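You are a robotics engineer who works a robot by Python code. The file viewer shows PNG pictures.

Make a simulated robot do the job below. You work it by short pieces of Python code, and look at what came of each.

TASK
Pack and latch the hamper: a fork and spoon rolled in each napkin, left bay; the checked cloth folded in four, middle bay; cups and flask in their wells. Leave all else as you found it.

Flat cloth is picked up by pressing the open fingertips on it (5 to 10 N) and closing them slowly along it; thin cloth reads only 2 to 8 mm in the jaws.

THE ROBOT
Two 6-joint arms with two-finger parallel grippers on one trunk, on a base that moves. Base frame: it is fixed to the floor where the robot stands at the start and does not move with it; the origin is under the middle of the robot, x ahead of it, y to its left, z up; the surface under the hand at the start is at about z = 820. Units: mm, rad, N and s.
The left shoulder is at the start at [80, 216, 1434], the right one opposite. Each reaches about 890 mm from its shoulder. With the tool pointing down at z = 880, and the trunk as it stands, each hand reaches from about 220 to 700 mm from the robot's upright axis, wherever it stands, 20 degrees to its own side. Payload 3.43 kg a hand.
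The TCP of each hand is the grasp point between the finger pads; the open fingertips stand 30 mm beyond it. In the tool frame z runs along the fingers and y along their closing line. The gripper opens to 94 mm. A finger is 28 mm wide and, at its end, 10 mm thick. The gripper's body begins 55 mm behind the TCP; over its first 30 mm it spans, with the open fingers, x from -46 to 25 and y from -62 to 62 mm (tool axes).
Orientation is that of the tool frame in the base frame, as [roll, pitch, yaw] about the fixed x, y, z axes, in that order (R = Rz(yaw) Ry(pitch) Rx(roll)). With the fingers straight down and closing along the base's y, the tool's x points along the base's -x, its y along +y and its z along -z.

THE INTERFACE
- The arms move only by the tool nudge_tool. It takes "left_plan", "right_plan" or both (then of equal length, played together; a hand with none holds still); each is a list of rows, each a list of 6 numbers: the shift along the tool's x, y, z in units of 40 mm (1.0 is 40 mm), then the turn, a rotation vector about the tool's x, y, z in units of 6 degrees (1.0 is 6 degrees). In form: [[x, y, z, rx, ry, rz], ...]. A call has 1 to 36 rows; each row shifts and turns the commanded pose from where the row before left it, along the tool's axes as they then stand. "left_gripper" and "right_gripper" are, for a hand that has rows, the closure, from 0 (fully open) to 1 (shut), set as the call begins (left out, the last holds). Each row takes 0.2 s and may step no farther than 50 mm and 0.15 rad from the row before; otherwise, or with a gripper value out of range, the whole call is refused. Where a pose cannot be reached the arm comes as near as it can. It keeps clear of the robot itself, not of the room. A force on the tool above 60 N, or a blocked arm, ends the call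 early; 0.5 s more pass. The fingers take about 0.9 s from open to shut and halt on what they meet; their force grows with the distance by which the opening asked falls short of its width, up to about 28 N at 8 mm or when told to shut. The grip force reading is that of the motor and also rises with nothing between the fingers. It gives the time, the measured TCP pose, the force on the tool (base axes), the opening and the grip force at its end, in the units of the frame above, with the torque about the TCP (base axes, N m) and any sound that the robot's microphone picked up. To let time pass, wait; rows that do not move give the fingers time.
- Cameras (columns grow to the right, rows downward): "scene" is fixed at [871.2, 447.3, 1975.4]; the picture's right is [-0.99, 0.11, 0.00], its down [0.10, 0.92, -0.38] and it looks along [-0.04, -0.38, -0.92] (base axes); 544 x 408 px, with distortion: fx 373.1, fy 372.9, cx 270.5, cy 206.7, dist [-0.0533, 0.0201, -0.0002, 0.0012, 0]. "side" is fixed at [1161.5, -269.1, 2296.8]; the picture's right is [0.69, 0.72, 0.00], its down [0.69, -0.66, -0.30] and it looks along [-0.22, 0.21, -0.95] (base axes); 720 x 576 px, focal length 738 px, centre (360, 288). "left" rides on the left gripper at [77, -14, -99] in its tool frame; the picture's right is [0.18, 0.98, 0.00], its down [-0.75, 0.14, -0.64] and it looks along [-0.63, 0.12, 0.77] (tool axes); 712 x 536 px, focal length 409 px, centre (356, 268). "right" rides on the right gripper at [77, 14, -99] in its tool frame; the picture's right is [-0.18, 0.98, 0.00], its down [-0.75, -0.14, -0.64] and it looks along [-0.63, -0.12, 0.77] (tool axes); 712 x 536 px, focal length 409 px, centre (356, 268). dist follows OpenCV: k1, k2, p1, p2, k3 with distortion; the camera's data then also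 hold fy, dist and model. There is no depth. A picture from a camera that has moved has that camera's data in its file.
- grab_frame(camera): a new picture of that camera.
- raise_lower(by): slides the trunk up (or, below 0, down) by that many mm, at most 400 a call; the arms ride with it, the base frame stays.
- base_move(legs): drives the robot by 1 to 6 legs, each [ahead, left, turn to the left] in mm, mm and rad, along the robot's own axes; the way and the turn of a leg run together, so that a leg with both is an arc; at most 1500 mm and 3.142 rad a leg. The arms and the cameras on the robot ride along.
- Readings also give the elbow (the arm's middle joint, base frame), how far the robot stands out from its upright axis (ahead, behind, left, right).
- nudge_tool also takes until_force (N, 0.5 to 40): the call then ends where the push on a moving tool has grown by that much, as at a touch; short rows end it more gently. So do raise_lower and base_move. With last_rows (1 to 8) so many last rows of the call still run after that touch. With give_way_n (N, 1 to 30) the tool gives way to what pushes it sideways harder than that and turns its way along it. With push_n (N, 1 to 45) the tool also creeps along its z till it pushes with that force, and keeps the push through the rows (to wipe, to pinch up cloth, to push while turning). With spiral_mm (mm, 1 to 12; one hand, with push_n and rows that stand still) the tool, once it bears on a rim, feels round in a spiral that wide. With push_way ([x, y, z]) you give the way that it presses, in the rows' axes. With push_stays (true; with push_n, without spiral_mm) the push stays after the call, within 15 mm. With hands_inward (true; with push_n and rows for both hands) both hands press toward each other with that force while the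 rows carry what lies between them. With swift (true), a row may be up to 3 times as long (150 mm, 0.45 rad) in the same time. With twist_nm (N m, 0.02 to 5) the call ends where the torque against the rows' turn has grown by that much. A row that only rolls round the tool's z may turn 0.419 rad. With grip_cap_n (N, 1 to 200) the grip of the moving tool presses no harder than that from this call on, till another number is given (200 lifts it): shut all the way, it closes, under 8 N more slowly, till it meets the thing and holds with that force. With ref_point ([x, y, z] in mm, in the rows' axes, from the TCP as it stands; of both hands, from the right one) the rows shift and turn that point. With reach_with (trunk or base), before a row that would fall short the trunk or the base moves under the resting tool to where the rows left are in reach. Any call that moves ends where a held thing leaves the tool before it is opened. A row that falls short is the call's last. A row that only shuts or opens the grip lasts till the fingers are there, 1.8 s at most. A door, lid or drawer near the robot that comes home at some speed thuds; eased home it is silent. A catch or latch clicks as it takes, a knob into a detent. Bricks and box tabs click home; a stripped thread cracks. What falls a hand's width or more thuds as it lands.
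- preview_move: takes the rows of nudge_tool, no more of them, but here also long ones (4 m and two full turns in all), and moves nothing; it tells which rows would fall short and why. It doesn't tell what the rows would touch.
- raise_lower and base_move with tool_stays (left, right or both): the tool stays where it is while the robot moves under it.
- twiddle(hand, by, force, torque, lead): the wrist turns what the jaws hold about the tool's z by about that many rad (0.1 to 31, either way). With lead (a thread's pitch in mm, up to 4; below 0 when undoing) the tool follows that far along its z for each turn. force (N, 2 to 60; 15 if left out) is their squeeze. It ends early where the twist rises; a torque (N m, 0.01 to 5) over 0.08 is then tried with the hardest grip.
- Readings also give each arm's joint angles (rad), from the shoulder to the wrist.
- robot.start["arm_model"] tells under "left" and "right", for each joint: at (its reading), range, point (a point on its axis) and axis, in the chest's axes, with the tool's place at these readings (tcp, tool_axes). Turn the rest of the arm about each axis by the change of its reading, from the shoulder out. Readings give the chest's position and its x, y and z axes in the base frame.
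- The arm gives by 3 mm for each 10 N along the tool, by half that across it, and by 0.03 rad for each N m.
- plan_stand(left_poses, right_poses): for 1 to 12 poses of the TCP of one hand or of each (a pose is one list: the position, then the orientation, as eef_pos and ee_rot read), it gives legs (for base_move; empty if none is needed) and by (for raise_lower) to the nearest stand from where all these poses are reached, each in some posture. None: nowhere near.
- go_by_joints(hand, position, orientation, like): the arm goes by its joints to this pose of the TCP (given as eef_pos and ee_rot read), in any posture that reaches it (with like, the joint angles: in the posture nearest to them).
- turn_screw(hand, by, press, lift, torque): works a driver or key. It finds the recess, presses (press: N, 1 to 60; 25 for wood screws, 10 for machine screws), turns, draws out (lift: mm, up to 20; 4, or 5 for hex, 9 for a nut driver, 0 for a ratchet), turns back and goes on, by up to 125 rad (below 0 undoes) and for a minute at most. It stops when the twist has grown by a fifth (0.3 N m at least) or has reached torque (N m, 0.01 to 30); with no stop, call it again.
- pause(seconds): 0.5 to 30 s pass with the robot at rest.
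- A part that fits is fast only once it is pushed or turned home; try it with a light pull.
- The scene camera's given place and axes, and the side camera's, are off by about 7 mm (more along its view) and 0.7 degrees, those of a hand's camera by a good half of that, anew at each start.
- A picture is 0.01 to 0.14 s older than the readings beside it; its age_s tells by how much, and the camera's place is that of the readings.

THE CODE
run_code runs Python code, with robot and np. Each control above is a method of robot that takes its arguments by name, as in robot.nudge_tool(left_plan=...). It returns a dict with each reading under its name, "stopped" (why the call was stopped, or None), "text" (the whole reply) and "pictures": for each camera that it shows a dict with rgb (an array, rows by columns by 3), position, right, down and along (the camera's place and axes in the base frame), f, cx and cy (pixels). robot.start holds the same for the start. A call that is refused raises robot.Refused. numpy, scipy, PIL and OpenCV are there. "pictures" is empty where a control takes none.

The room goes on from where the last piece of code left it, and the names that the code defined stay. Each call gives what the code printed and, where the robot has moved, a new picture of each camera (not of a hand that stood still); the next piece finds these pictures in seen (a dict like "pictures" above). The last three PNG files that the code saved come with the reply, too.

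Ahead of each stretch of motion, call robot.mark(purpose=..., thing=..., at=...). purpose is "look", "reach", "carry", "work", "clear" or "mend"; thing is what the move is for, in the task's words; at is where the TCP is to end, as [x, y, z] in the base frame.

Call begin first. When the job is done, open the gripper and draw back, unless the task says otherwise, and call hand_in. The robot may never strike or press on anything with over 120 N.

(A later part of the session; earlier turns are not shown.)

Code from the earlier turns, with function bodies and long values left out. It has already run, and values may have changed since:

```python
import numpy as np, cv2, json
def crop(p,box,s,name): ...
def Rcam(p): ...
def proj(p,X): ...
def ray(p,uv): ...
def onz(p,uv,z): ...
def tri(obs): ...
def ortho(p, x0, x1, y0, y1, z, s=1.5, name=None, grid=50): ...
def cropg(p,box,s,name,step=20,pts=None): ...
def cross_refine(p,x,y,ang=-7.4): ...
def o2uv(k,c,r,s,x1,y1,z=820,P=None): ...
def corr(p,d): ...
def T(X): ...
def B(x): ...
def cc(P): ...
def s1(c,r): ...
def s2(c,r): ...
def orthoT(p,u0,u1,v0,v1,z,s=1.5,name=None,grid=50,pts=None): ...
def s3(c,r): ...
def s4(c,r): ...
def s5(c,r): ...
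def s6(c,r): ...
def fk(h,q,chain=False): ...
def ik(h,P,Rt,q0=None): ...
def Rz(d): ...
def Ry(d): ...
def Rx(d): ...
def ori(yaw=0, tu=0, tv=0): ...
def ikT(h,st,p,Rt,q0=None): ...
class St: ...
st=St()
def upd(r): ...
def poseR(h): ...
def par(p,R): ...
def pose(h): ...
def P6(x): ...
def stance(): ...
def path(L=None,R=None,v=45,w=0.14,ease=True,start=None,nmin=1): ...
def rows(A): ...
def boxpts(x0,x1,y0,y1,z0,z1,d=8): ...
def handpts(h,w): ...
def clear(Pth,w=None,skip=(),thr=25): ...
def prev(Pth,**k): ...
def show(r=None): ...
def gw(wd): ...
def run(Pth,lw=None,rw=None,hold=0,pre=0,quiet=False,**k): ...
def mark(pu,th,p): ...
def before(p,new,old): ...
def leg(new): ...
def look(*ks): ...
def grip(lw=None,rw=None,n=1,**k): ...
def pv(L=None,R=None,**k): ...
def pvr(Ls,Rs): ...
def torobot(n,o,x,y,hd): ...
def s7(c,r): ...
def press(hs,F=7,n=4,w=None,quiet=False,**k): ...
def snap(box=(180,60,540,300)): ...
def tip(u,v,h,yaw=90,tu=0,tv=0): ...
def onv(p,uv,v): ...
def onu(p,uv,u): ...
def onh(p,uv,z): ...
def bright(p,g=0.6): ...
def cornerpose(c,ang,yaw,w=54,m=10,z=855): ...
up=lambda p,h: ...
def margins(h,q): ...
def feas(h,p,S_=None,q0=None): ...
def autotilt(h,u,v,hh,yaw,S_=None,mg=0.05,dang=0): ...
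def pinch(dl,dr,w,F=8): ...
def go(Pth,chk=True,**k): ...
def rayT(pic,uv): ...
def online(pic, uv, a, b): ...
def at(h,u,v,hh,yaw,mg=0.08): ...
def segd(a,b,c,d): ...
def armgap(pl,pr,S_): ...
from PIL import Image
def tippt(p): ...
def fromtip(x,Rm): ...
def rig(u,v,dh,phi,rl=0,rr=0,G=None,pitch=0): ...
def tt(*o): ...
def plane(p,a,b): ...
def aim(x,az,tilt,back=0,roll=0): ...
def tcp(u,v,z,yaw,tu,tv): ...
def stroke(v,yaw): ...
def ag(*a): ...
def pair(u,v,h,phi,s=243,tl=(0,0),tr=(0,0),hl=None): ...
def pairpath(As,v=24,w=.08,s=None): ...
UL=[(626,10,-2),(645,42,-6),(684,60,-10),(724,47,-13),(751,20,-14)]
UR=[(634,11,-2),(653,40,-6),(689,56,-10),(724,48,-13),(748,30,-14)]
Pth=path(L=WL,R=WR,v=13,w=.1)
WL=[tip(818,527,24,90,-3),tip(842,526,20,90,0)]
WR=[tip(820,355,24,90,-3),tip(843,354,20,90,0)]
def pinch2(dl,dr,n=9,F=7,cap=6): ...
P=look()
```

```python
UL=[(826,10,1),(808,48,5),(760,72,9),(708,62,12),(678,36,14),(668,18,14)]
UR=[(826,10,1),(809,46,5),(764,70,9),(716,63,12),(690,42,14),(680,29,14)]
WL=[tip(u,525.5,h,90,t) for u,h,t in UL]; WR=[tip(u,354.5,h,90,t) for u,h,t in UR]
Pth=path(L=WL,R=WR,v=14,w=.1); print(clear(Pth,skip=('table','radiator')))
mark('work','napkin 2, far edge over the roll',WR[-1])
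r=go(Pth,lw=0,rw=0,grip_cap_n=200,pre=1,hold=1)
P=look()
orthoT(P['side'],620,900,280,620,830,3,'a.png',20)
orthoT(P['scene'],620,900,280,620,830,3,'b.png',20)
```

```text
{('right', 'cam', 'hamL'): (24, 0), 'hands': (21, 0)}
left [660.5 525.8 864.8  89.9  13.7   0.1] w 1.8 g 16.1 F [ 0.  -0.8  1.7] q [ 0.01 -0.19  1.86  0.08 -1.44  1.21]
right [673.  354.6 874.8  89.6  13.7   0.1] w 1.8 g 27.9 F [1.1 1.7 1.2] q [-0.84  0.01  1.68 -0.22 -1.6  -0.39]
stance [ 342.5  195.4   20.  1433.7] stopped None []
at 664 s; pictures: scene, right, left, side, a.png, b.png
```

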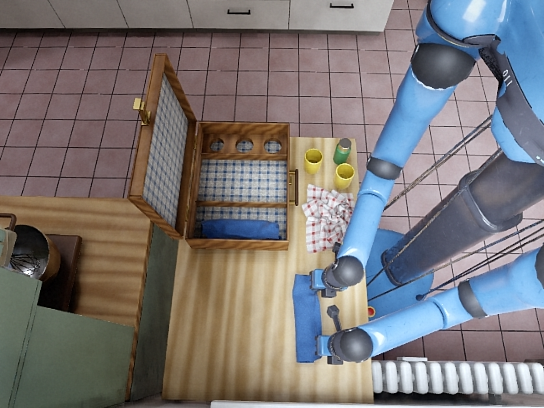

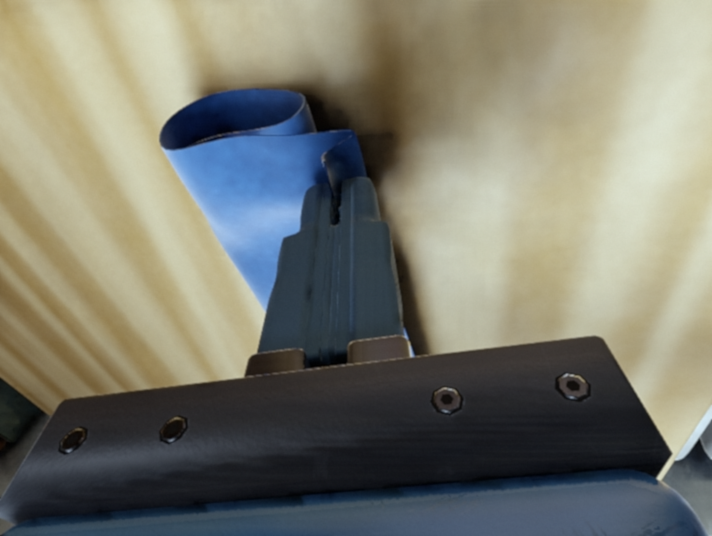

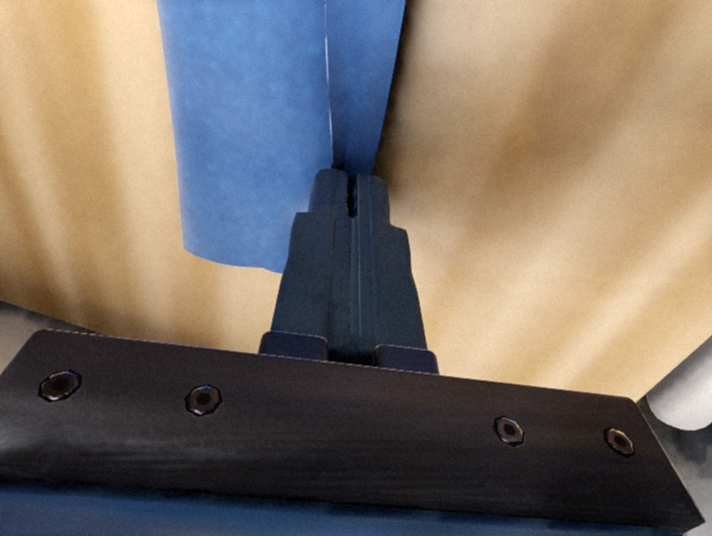

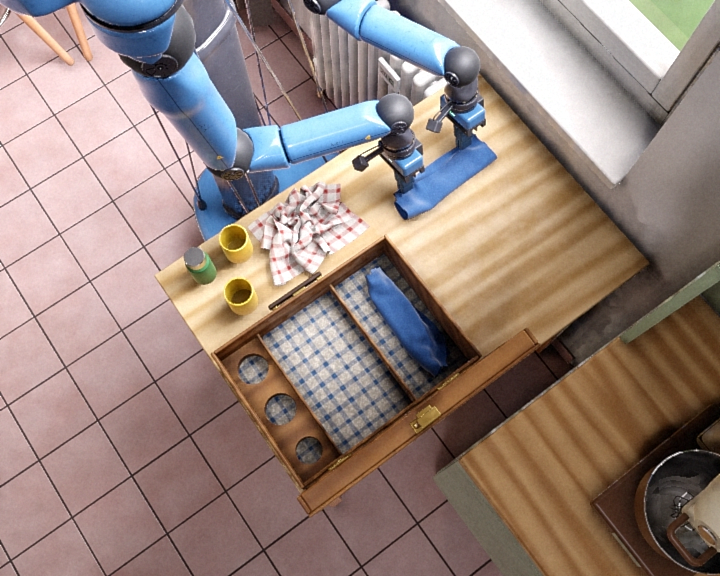

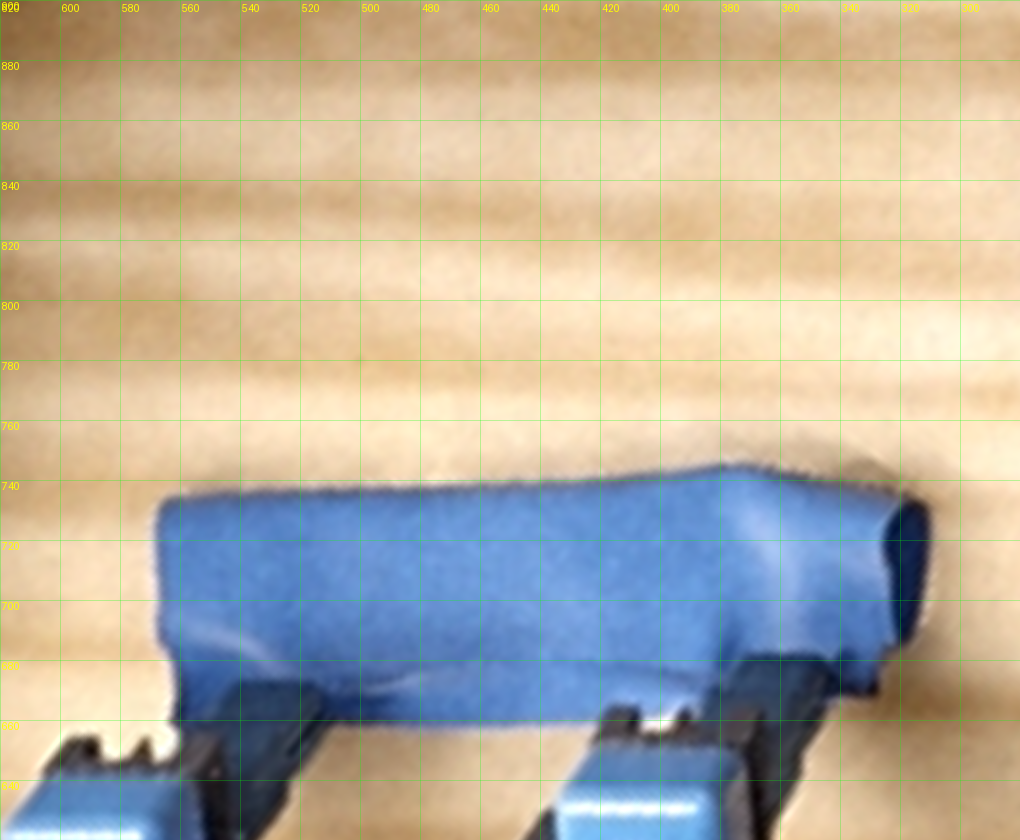

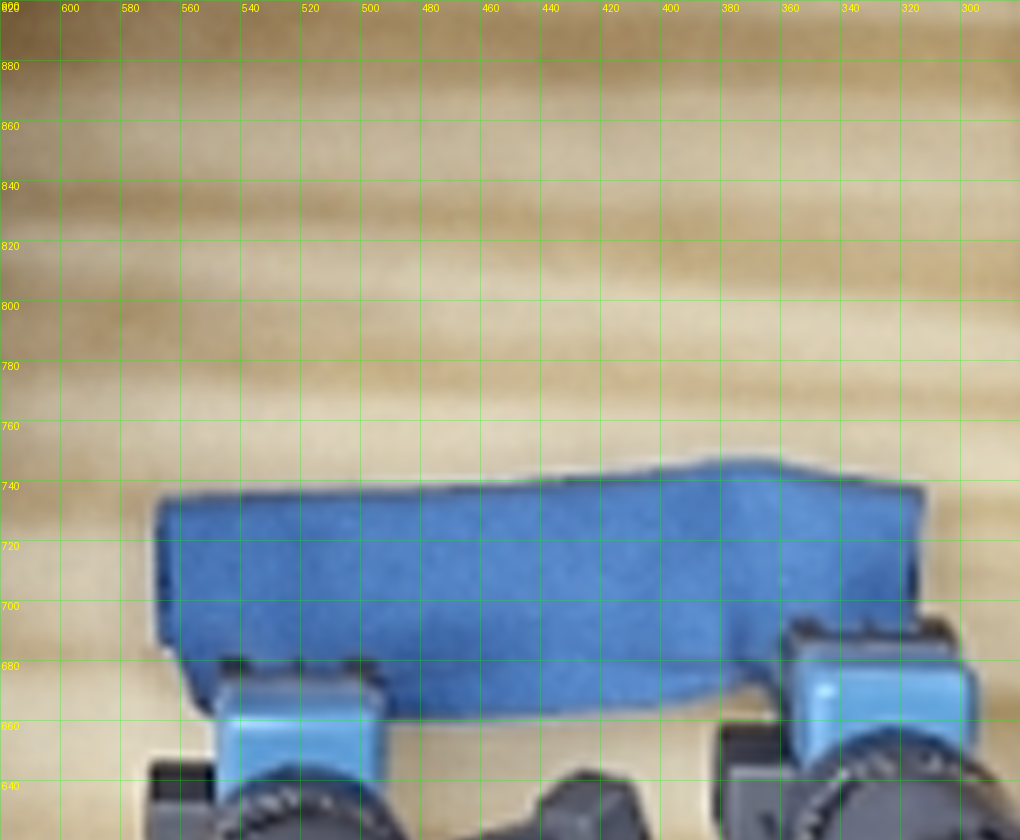

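```python
WL=[tip(661,525.5,13,90,11),tip(655,525.5,7,90,8)]; WR=[tip(673,354.5,22,90,11),tip(666,354.5,11,90,8)]
r=go(path(L=WL,R=WR,v=8,w=.1),quiet=True)
WL=[tip(645,525.5,5,90,6),tip(631,526,6,90,3),tip(628,534,30,90,0),tip(672,556,50,90,0),tip(708,561,40,90)]
WR=[tip(656,354.5,7,90,6),tip(642,354.5,6,90,3),tip(637,348,30,90,0),tip(676,323,52,90,0),tip(709,317,44,90)]
mark('reach','napkin roll 2',tip(709,317,0))
r=go(path(L=WL,R=WR,v=20,w=.1),lw=12,rw=12,pre=2,hold=1)
P=look()
orthoT(P['side'],620,800,280,620,830,3,'a.png',20)
orthoT(P['left'],630,770,480,600,826,6,'b.png',10)
orthoT(P['right'],630,770,280,400,826,6,'c.png',10)
```

```text
left [708.  561.8 891.7  89.9  -0.1   0. ] w 11.9 g 0.0 F [-2.3 -1.2  0.6] q [ 0.01  0.09  1.66  0.   -1.75  1.21]
right [709.2 316.4 896.1  90.1   0.3  -0.3] w 11.5 g 0.1 F [-2.   2.4  0.6] q [-0.59  0.04  1.74 -0.01 -1.78 -0.63]
stance [ 342.2  195.3   20.  1433.7] stopped None []
at 668 s; pictures: scene, right, left, side, a.png, b.png, c.png
```

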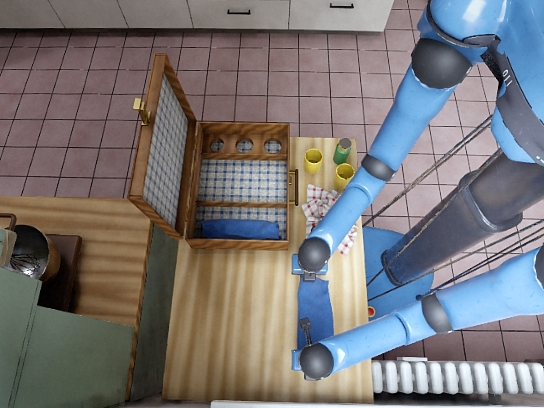

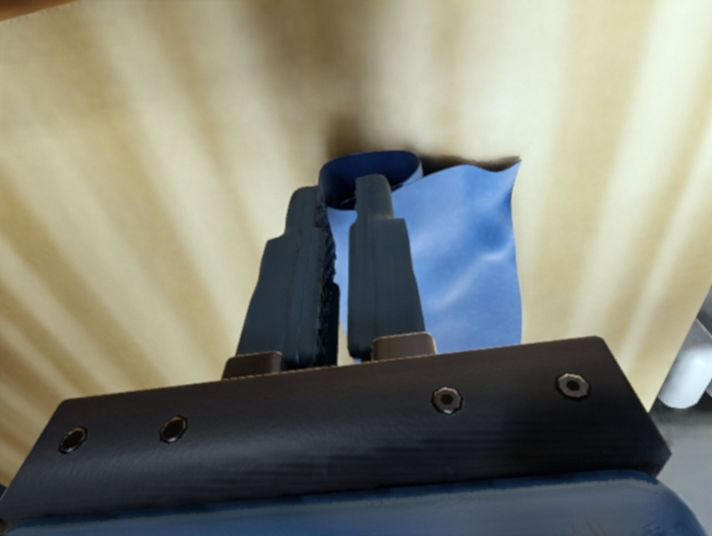

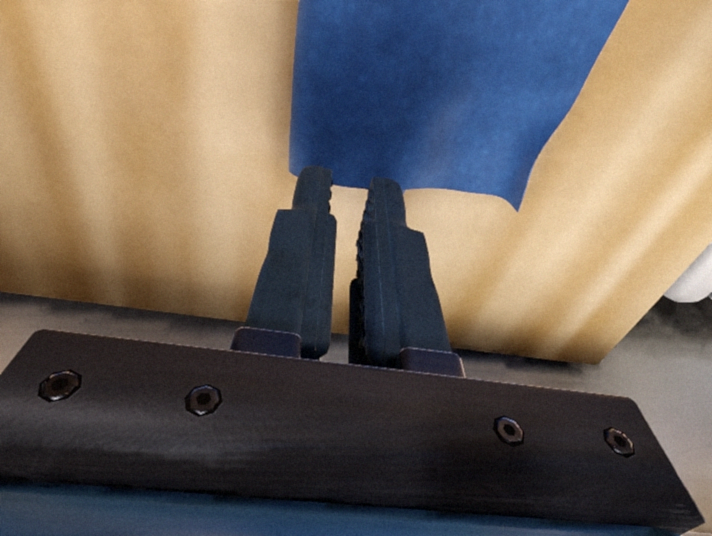

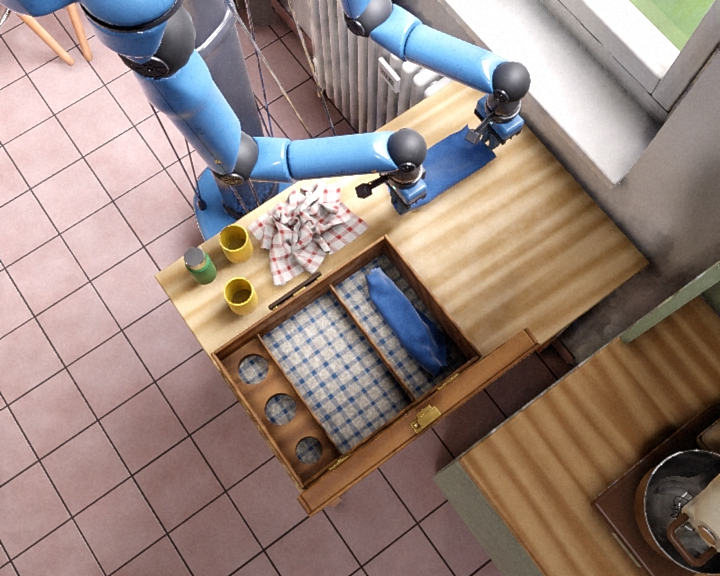

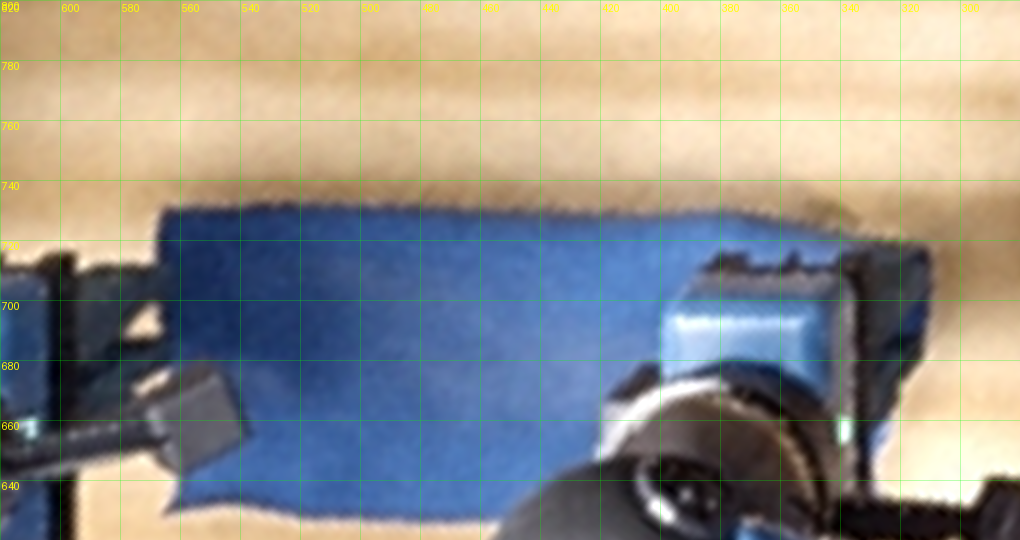

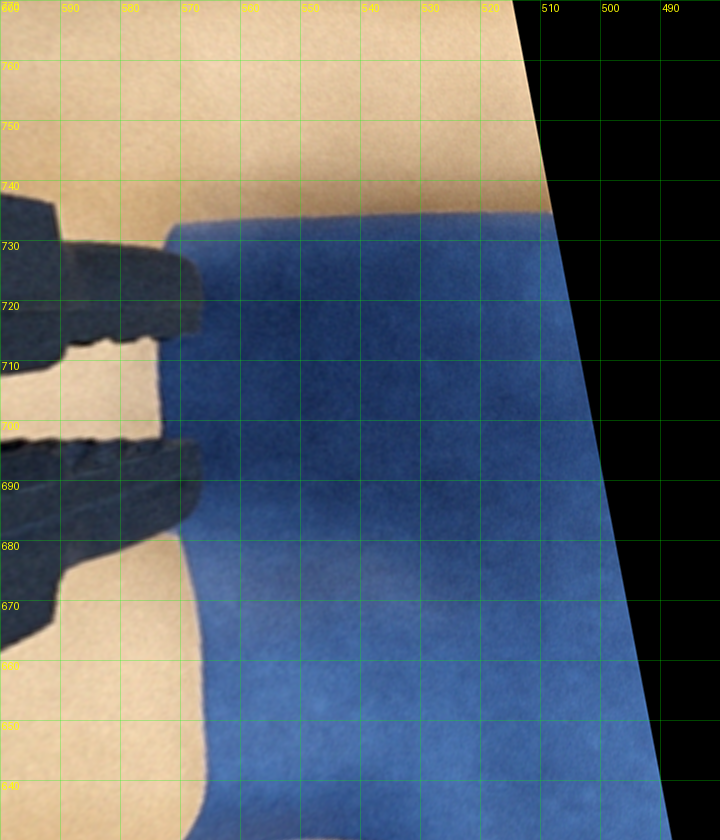

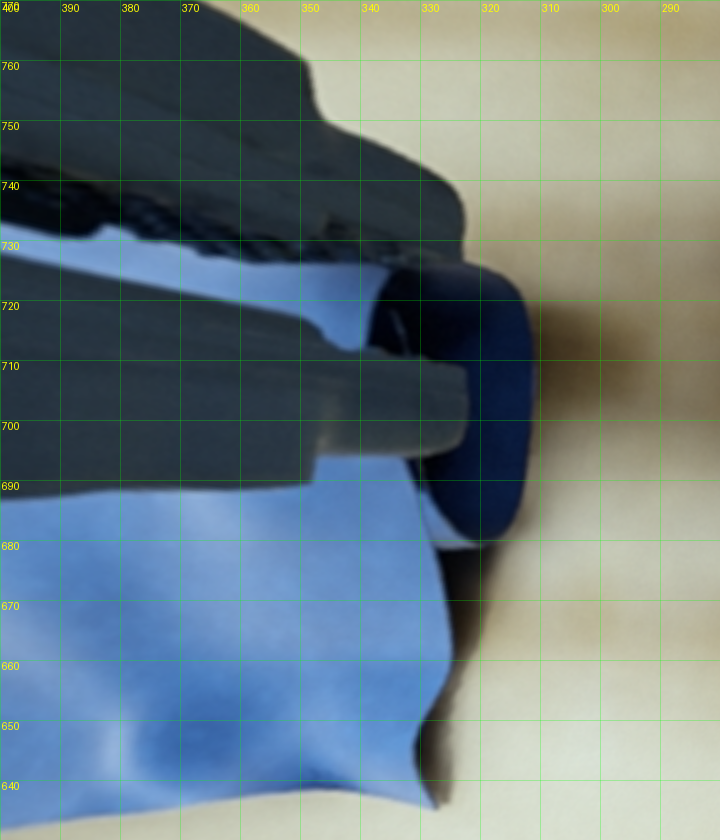

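```python
Pth=path(L=[tip(706,561,30),tip(706,561,4)],R=[tip(700,316.5,34),tip(698,317,4)],v=18)
r=go(Pth,lw=70,rw=68,pre=1,grip_cap_n=200)
P=look()
b_=bright(P['right']['rgb'],0.45) if False else P['right']['rgb']
g=(255*(P['right']['rgb'][150:330,220:480]/255.)**0.5).astype('uint8'); Image.fromarray(g).resize((1300,900),Image.LANCZOS).save('a.png')
orthoT(P['left'],630,770,490,600,824,6,'b.png',10)
orthoT(P['right'],630,770,280,390,824,6,'c.png',10)
```

```text
left [705.7 560.9 853.6  90.4  -0.1  -0. ] w 70.6 g 0.0 F [-1.3 -0.5  1.5] q [ 0.01  0.08  1.55  0.   -1.64  1.22]
right [697.6 316.8 855.   90.1  -0.1   0.1] w 68.4 g 0.1 F [0.3 1.9 1. ] q [-0.61  0.01  1.64  0.   -1.65 -0.61]
stance [ 342.5  195.4   20.  1433.7] stopped None []
at 671 s; pictures: scene, right, left, side, a.png, b.png, c.png
```

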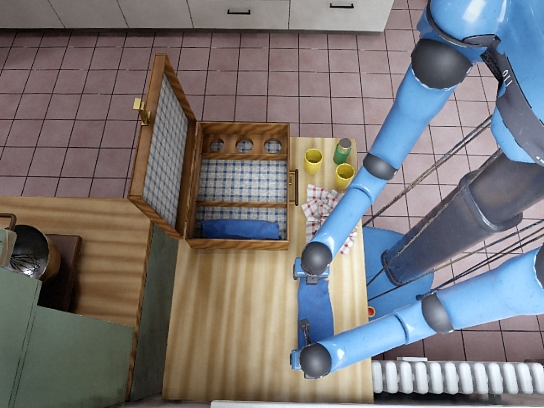

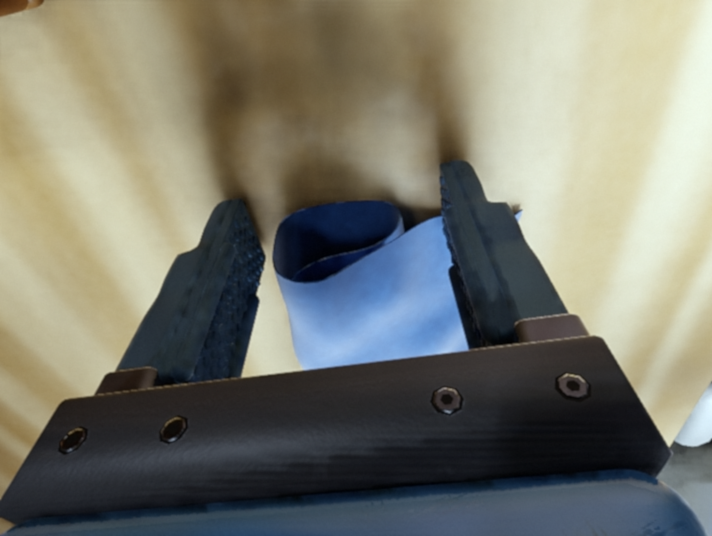

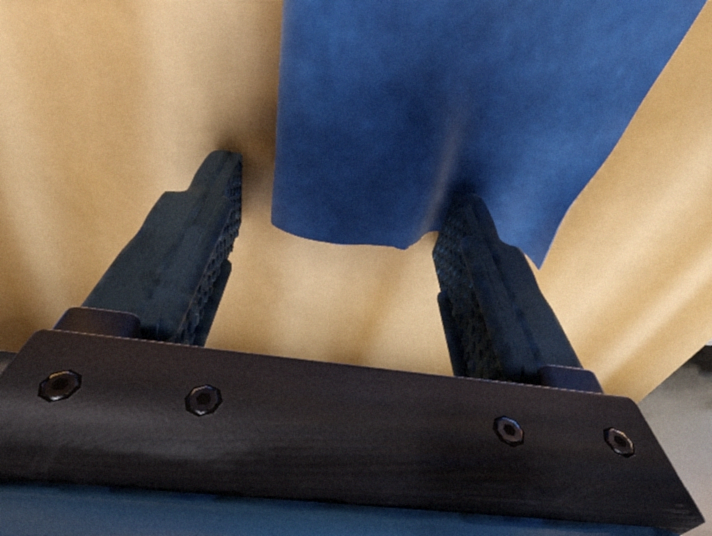

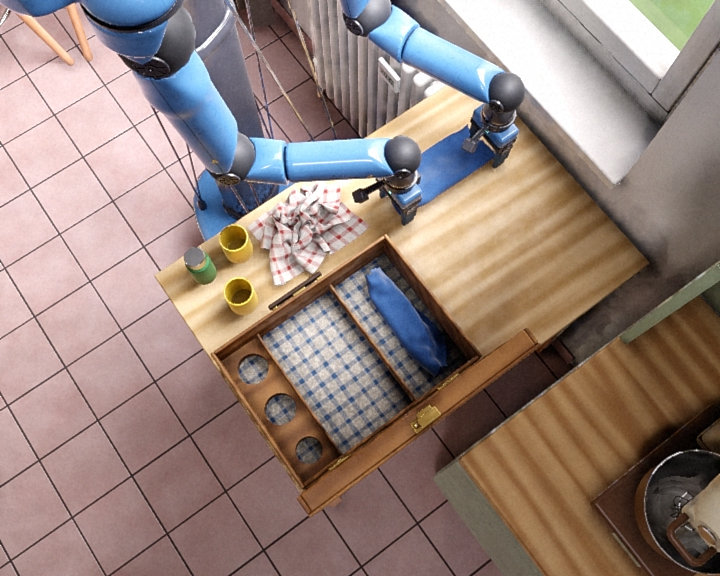

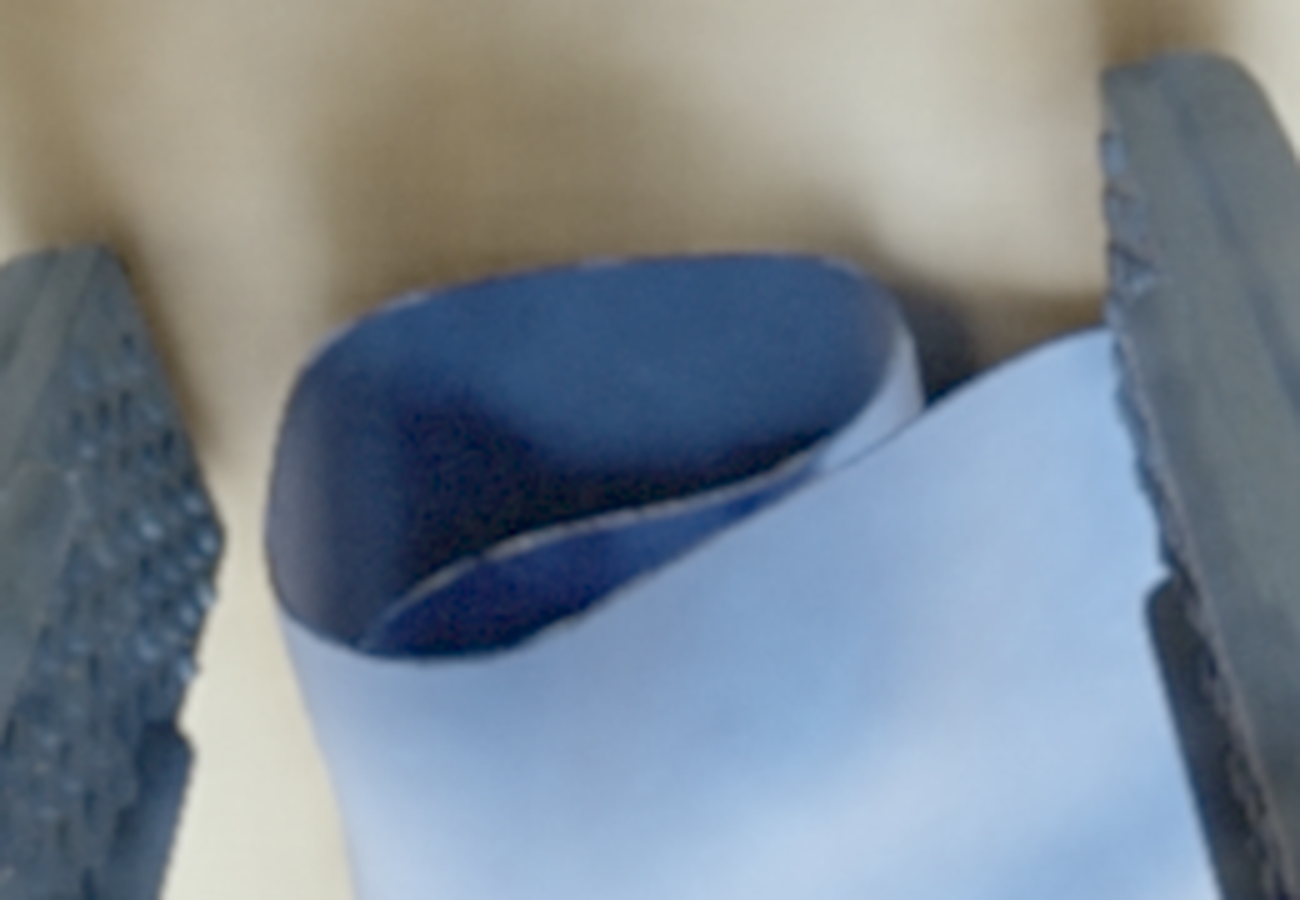

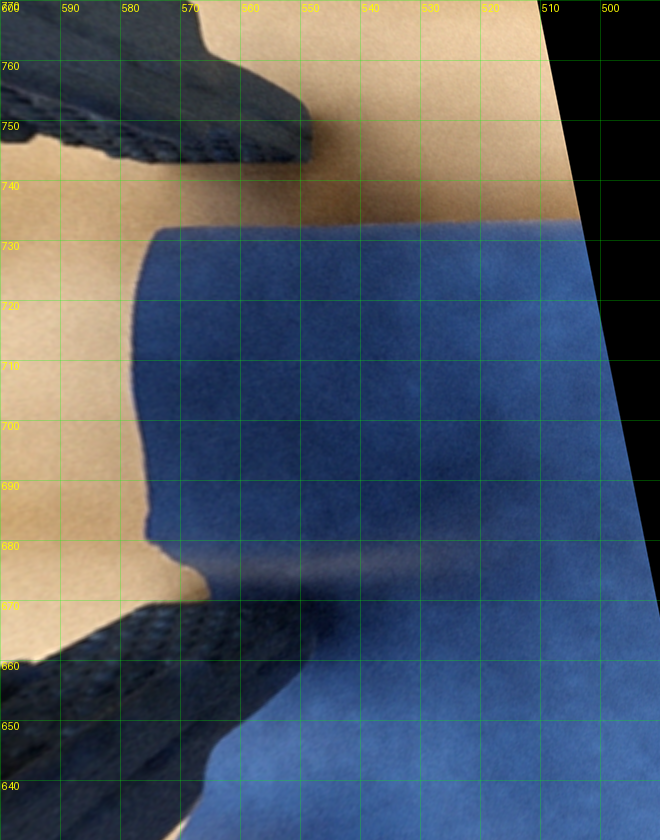

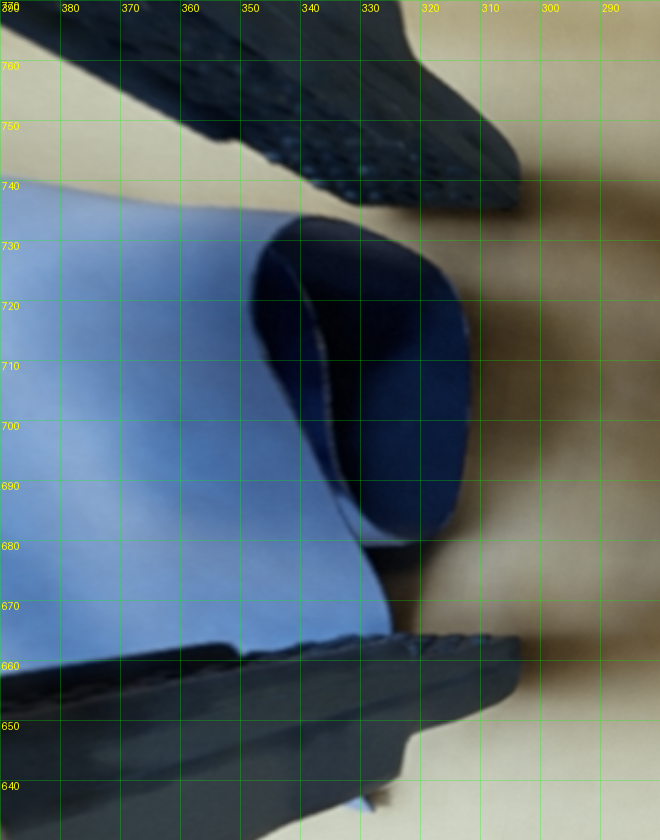

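```python
mark('work','napkin roll 2',tip(702,440,0))
r=press(('left','right'),6,5,quiet=True)
Pth={h:np.array([pose(h)]*17) for h in('left','right')}
r=run(Pth,lw=0,rw=0,push_n=6,grip_cap_n=7)
P=look()
Image.fromarray(P['side']['rgb'][70:270,340:550]).resize((1050,1000),Image.LANCZOS).save('a.png')
```

```text
left [705.5 560.3 851.1  90.2   0.1   0.1] w 6.5 g 12.4 F [-1.7  0.6  6.7] q [ 0.01  0.08  1.54 -0.   -1.62  1.22]
right [697.2 317.5 851.   90.   -0.3   0.4] w 6.8 g 19.4 F [-0.9  1.4  5.5] q [-0.61  0.02  1.62  0.01 -1.63 -0.61]
stance [ 341.5  194.9   20.  1433.8] stopped None []
at 680 s; pictures: scene, right, left, side, a.png
```

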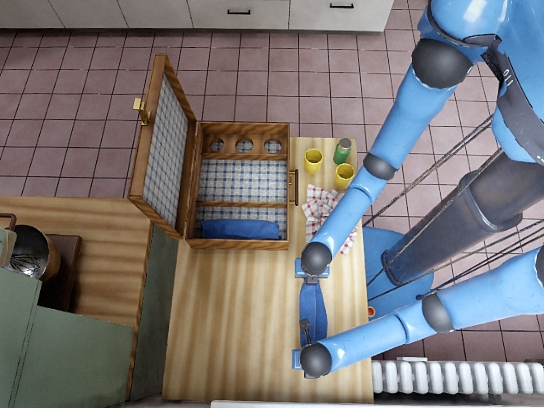

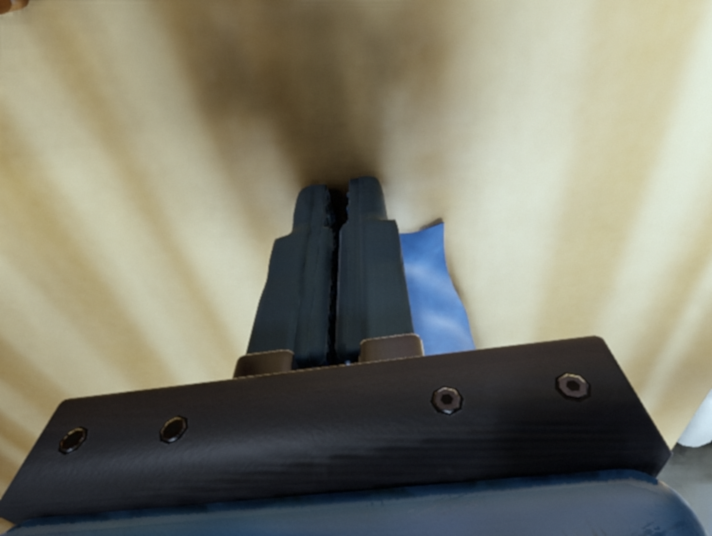

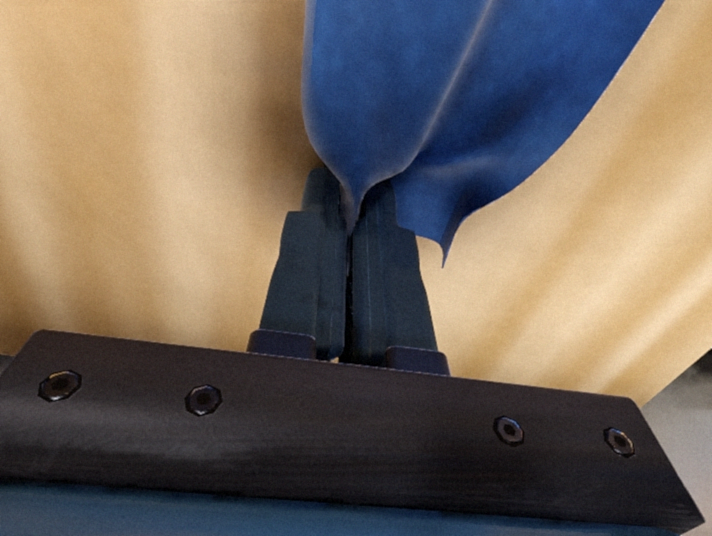

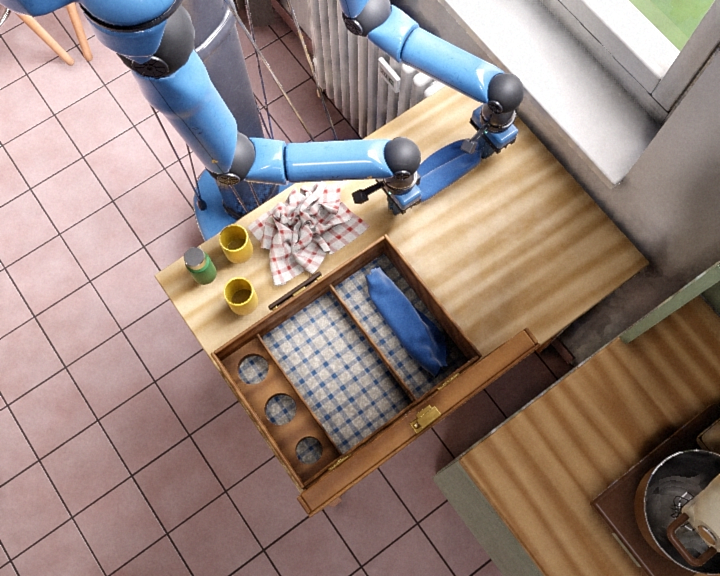

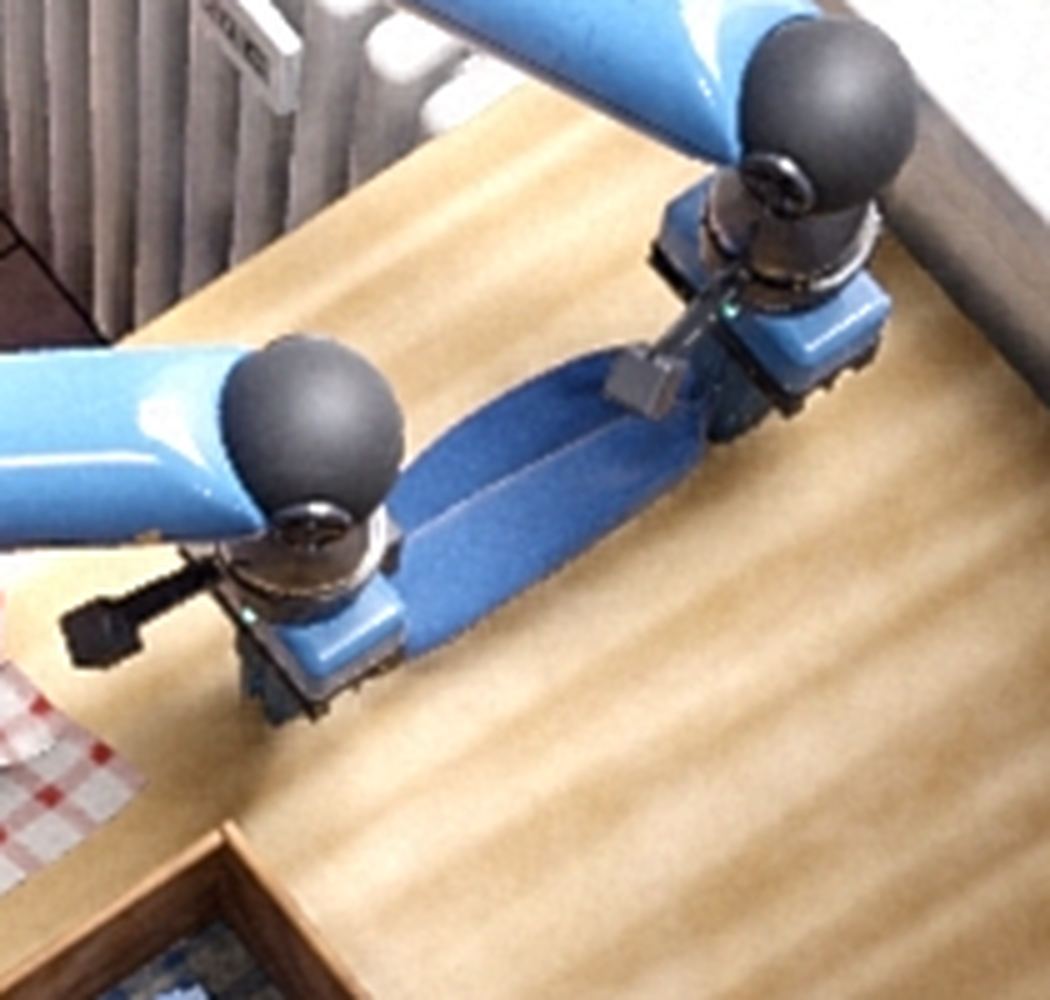

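```python
mark('carry','napkin roll 2',tip(917,120,22))
pl,pr_=pose('left'),pose('right')
Pth=path(L=[pl+P6([2,-.5,14]),pl+P6([16,-1.5,48])],R=[pr_+P6([2,.5,14]),pr_+P6([12,1.5,48])],v=13)
r=run(Pth,lw=0,rw=0,pre=2,hold=1,grip_cap_n=200)
P=look()
Image.fromarray(P['side']['rgb'][70:270,340:550]).resize((1050,1000),Image.LANCZOS).save('a.png')
```

```text
left [722.1 559.1 897.6  90.2   0.1   0.1] w 6.5 g 11.8 F [-1.3 -1.6  0.5] q [-0.01  0.12  1.64 -0.   -1.76  1.23]
right [710.  318.9 896.5  89.9  -0.3   0.1] w 6.8 g 20.2 F [-0.9  0.8 -1.5] q [-0.59  0.04  1.73  0.   -1.78 -0.63]
stance [ 342.7  195.5   20.  1433.7] stopped None []
at 682 s; pictures: scene, right, left, side, a.png
```

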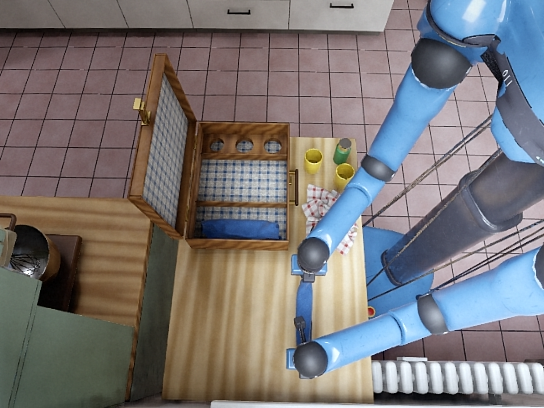

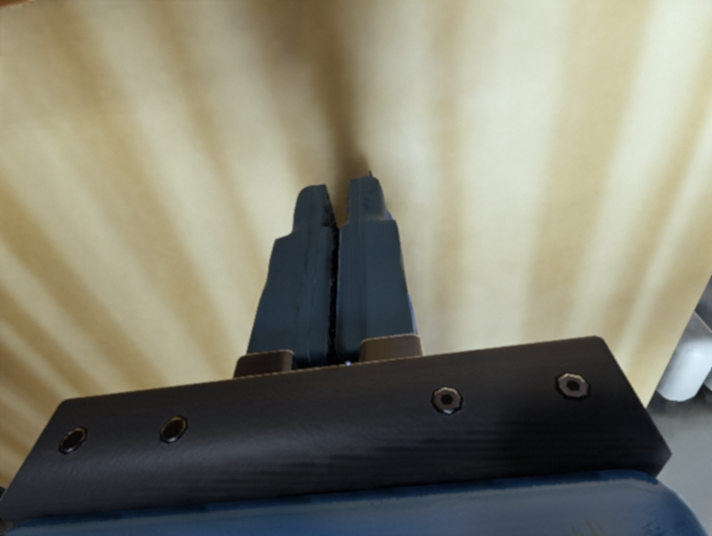

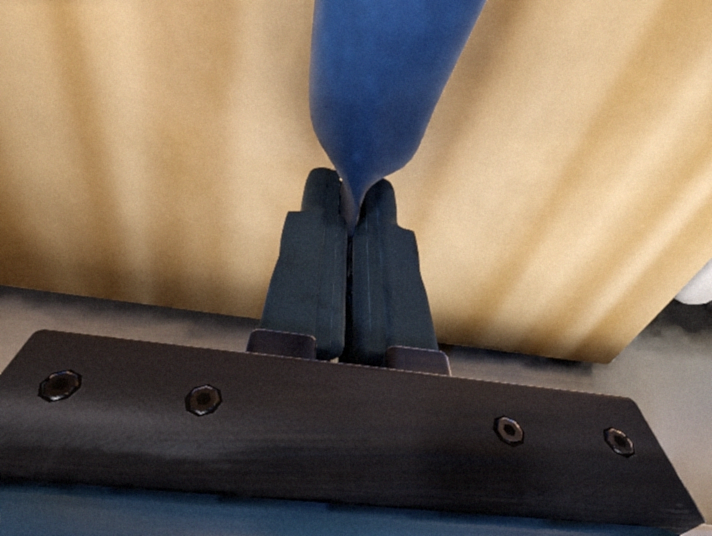

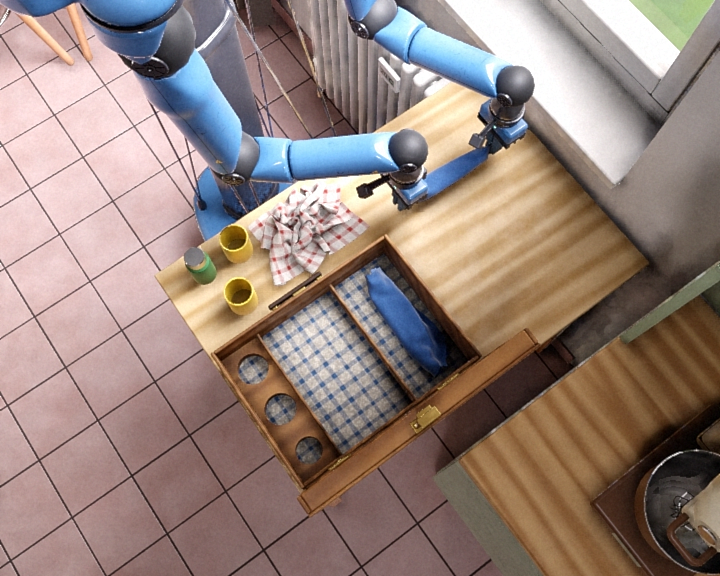

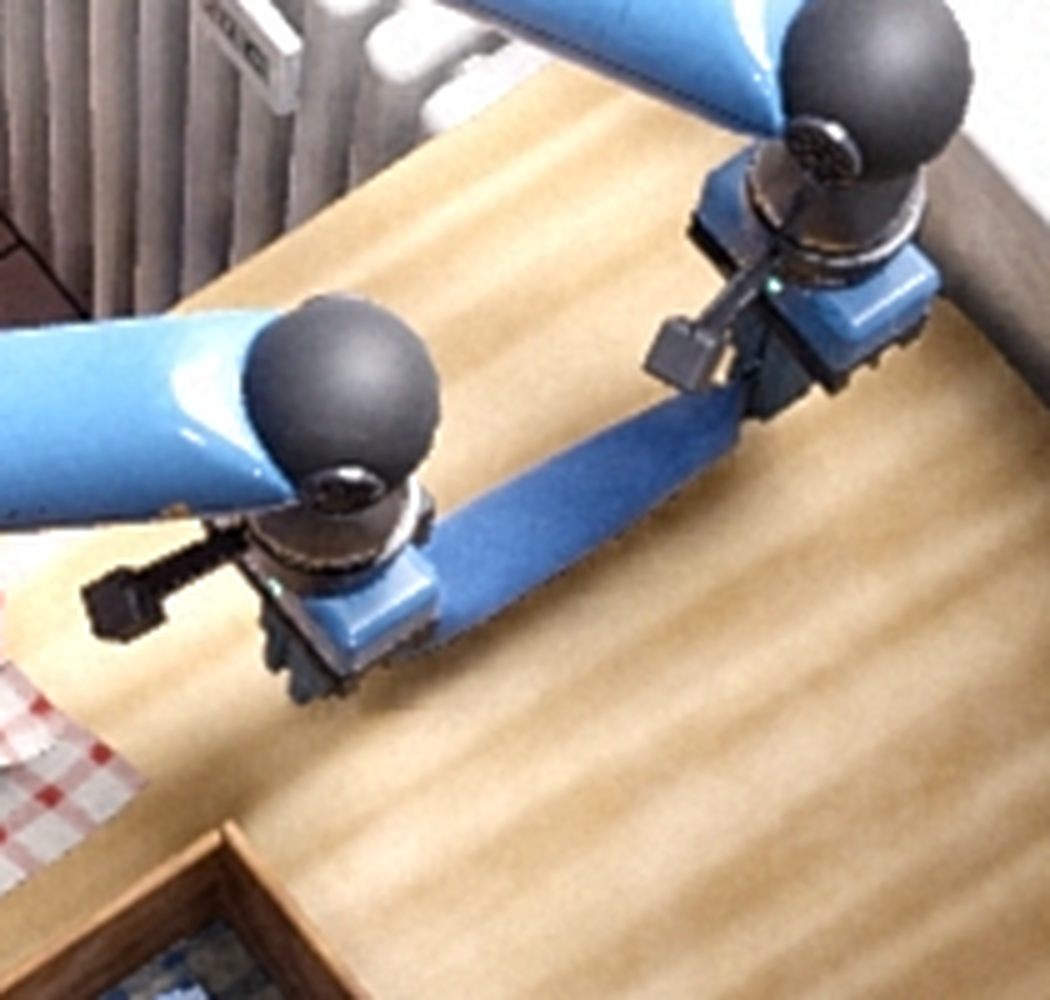

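```python
S0=stance()
A1=pair(770,425,112,-18,s=240,tl=(3,0),tr=(2,4)); A2=pair(846,398,162,-48,s=240,tl=(11,5),tr=(3,12))
print([ag(*a,S0) for a in (A1,A2)])
Pth=pairpath([A1,A2]); print(clear(Pth,skip=('table',)))
r=go(Pth)
if r is not None and not r['stopped'] and min(r['left_width'],r['right_width'])>4:
    r=upd(robot.base_move(legs=[leg((342.5,195.3,-12))])); show()
P=look()
Image.fromarray(P['side']['rgb'][150:480,200:560]).resize((1080,990),Image.LANCZOS).save('a.png')
```

```text
[(217.0, 0.0, 0.0, 0.17, 0.1, -0.52, 1.01), (166.0, 0.0, 0.0, 0.33, 0.06, -0.43, 0.67)]
{}
left [ 930.   475.1 1012.2   41.8   11.     5.1] w 6.5 g 11.9 F [-2.2 -0.4  0.4] q [-0.29  0.59  1.28 -0.08 -1.67  0.66]
right [ 755.1  311.7 1012.9   42.4    3.    11.9] w 6.8 g 18.9 F [-1.8  2.  -2.6] q [-0.43  0.08  2.05  0.12 -1.95  0.09]
stance [ 342.5  195.4   20.  1433.7] stopped None []
left [ 988.8  121.1 1011.5   10.5   12.    -1.4] w 6.5 g 12.5 F [-1.3 -0.5 -0.4] q [-0.29  0.59  1.28 -0.08 -1.67  0.66]
right [ 754.1   74.6 1012.1    9.5    8.8    8.5] w 6.8 g 19.7 F [ 0.7  3.2 -1.4] q [-0.43  0.08  2.05  0.12 -1.94  0.09]
stance [ 342.6  194.5  -12.1 1433.7] stopped None []
at 687 s; pictures: scene, right, left, side, a.png
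```

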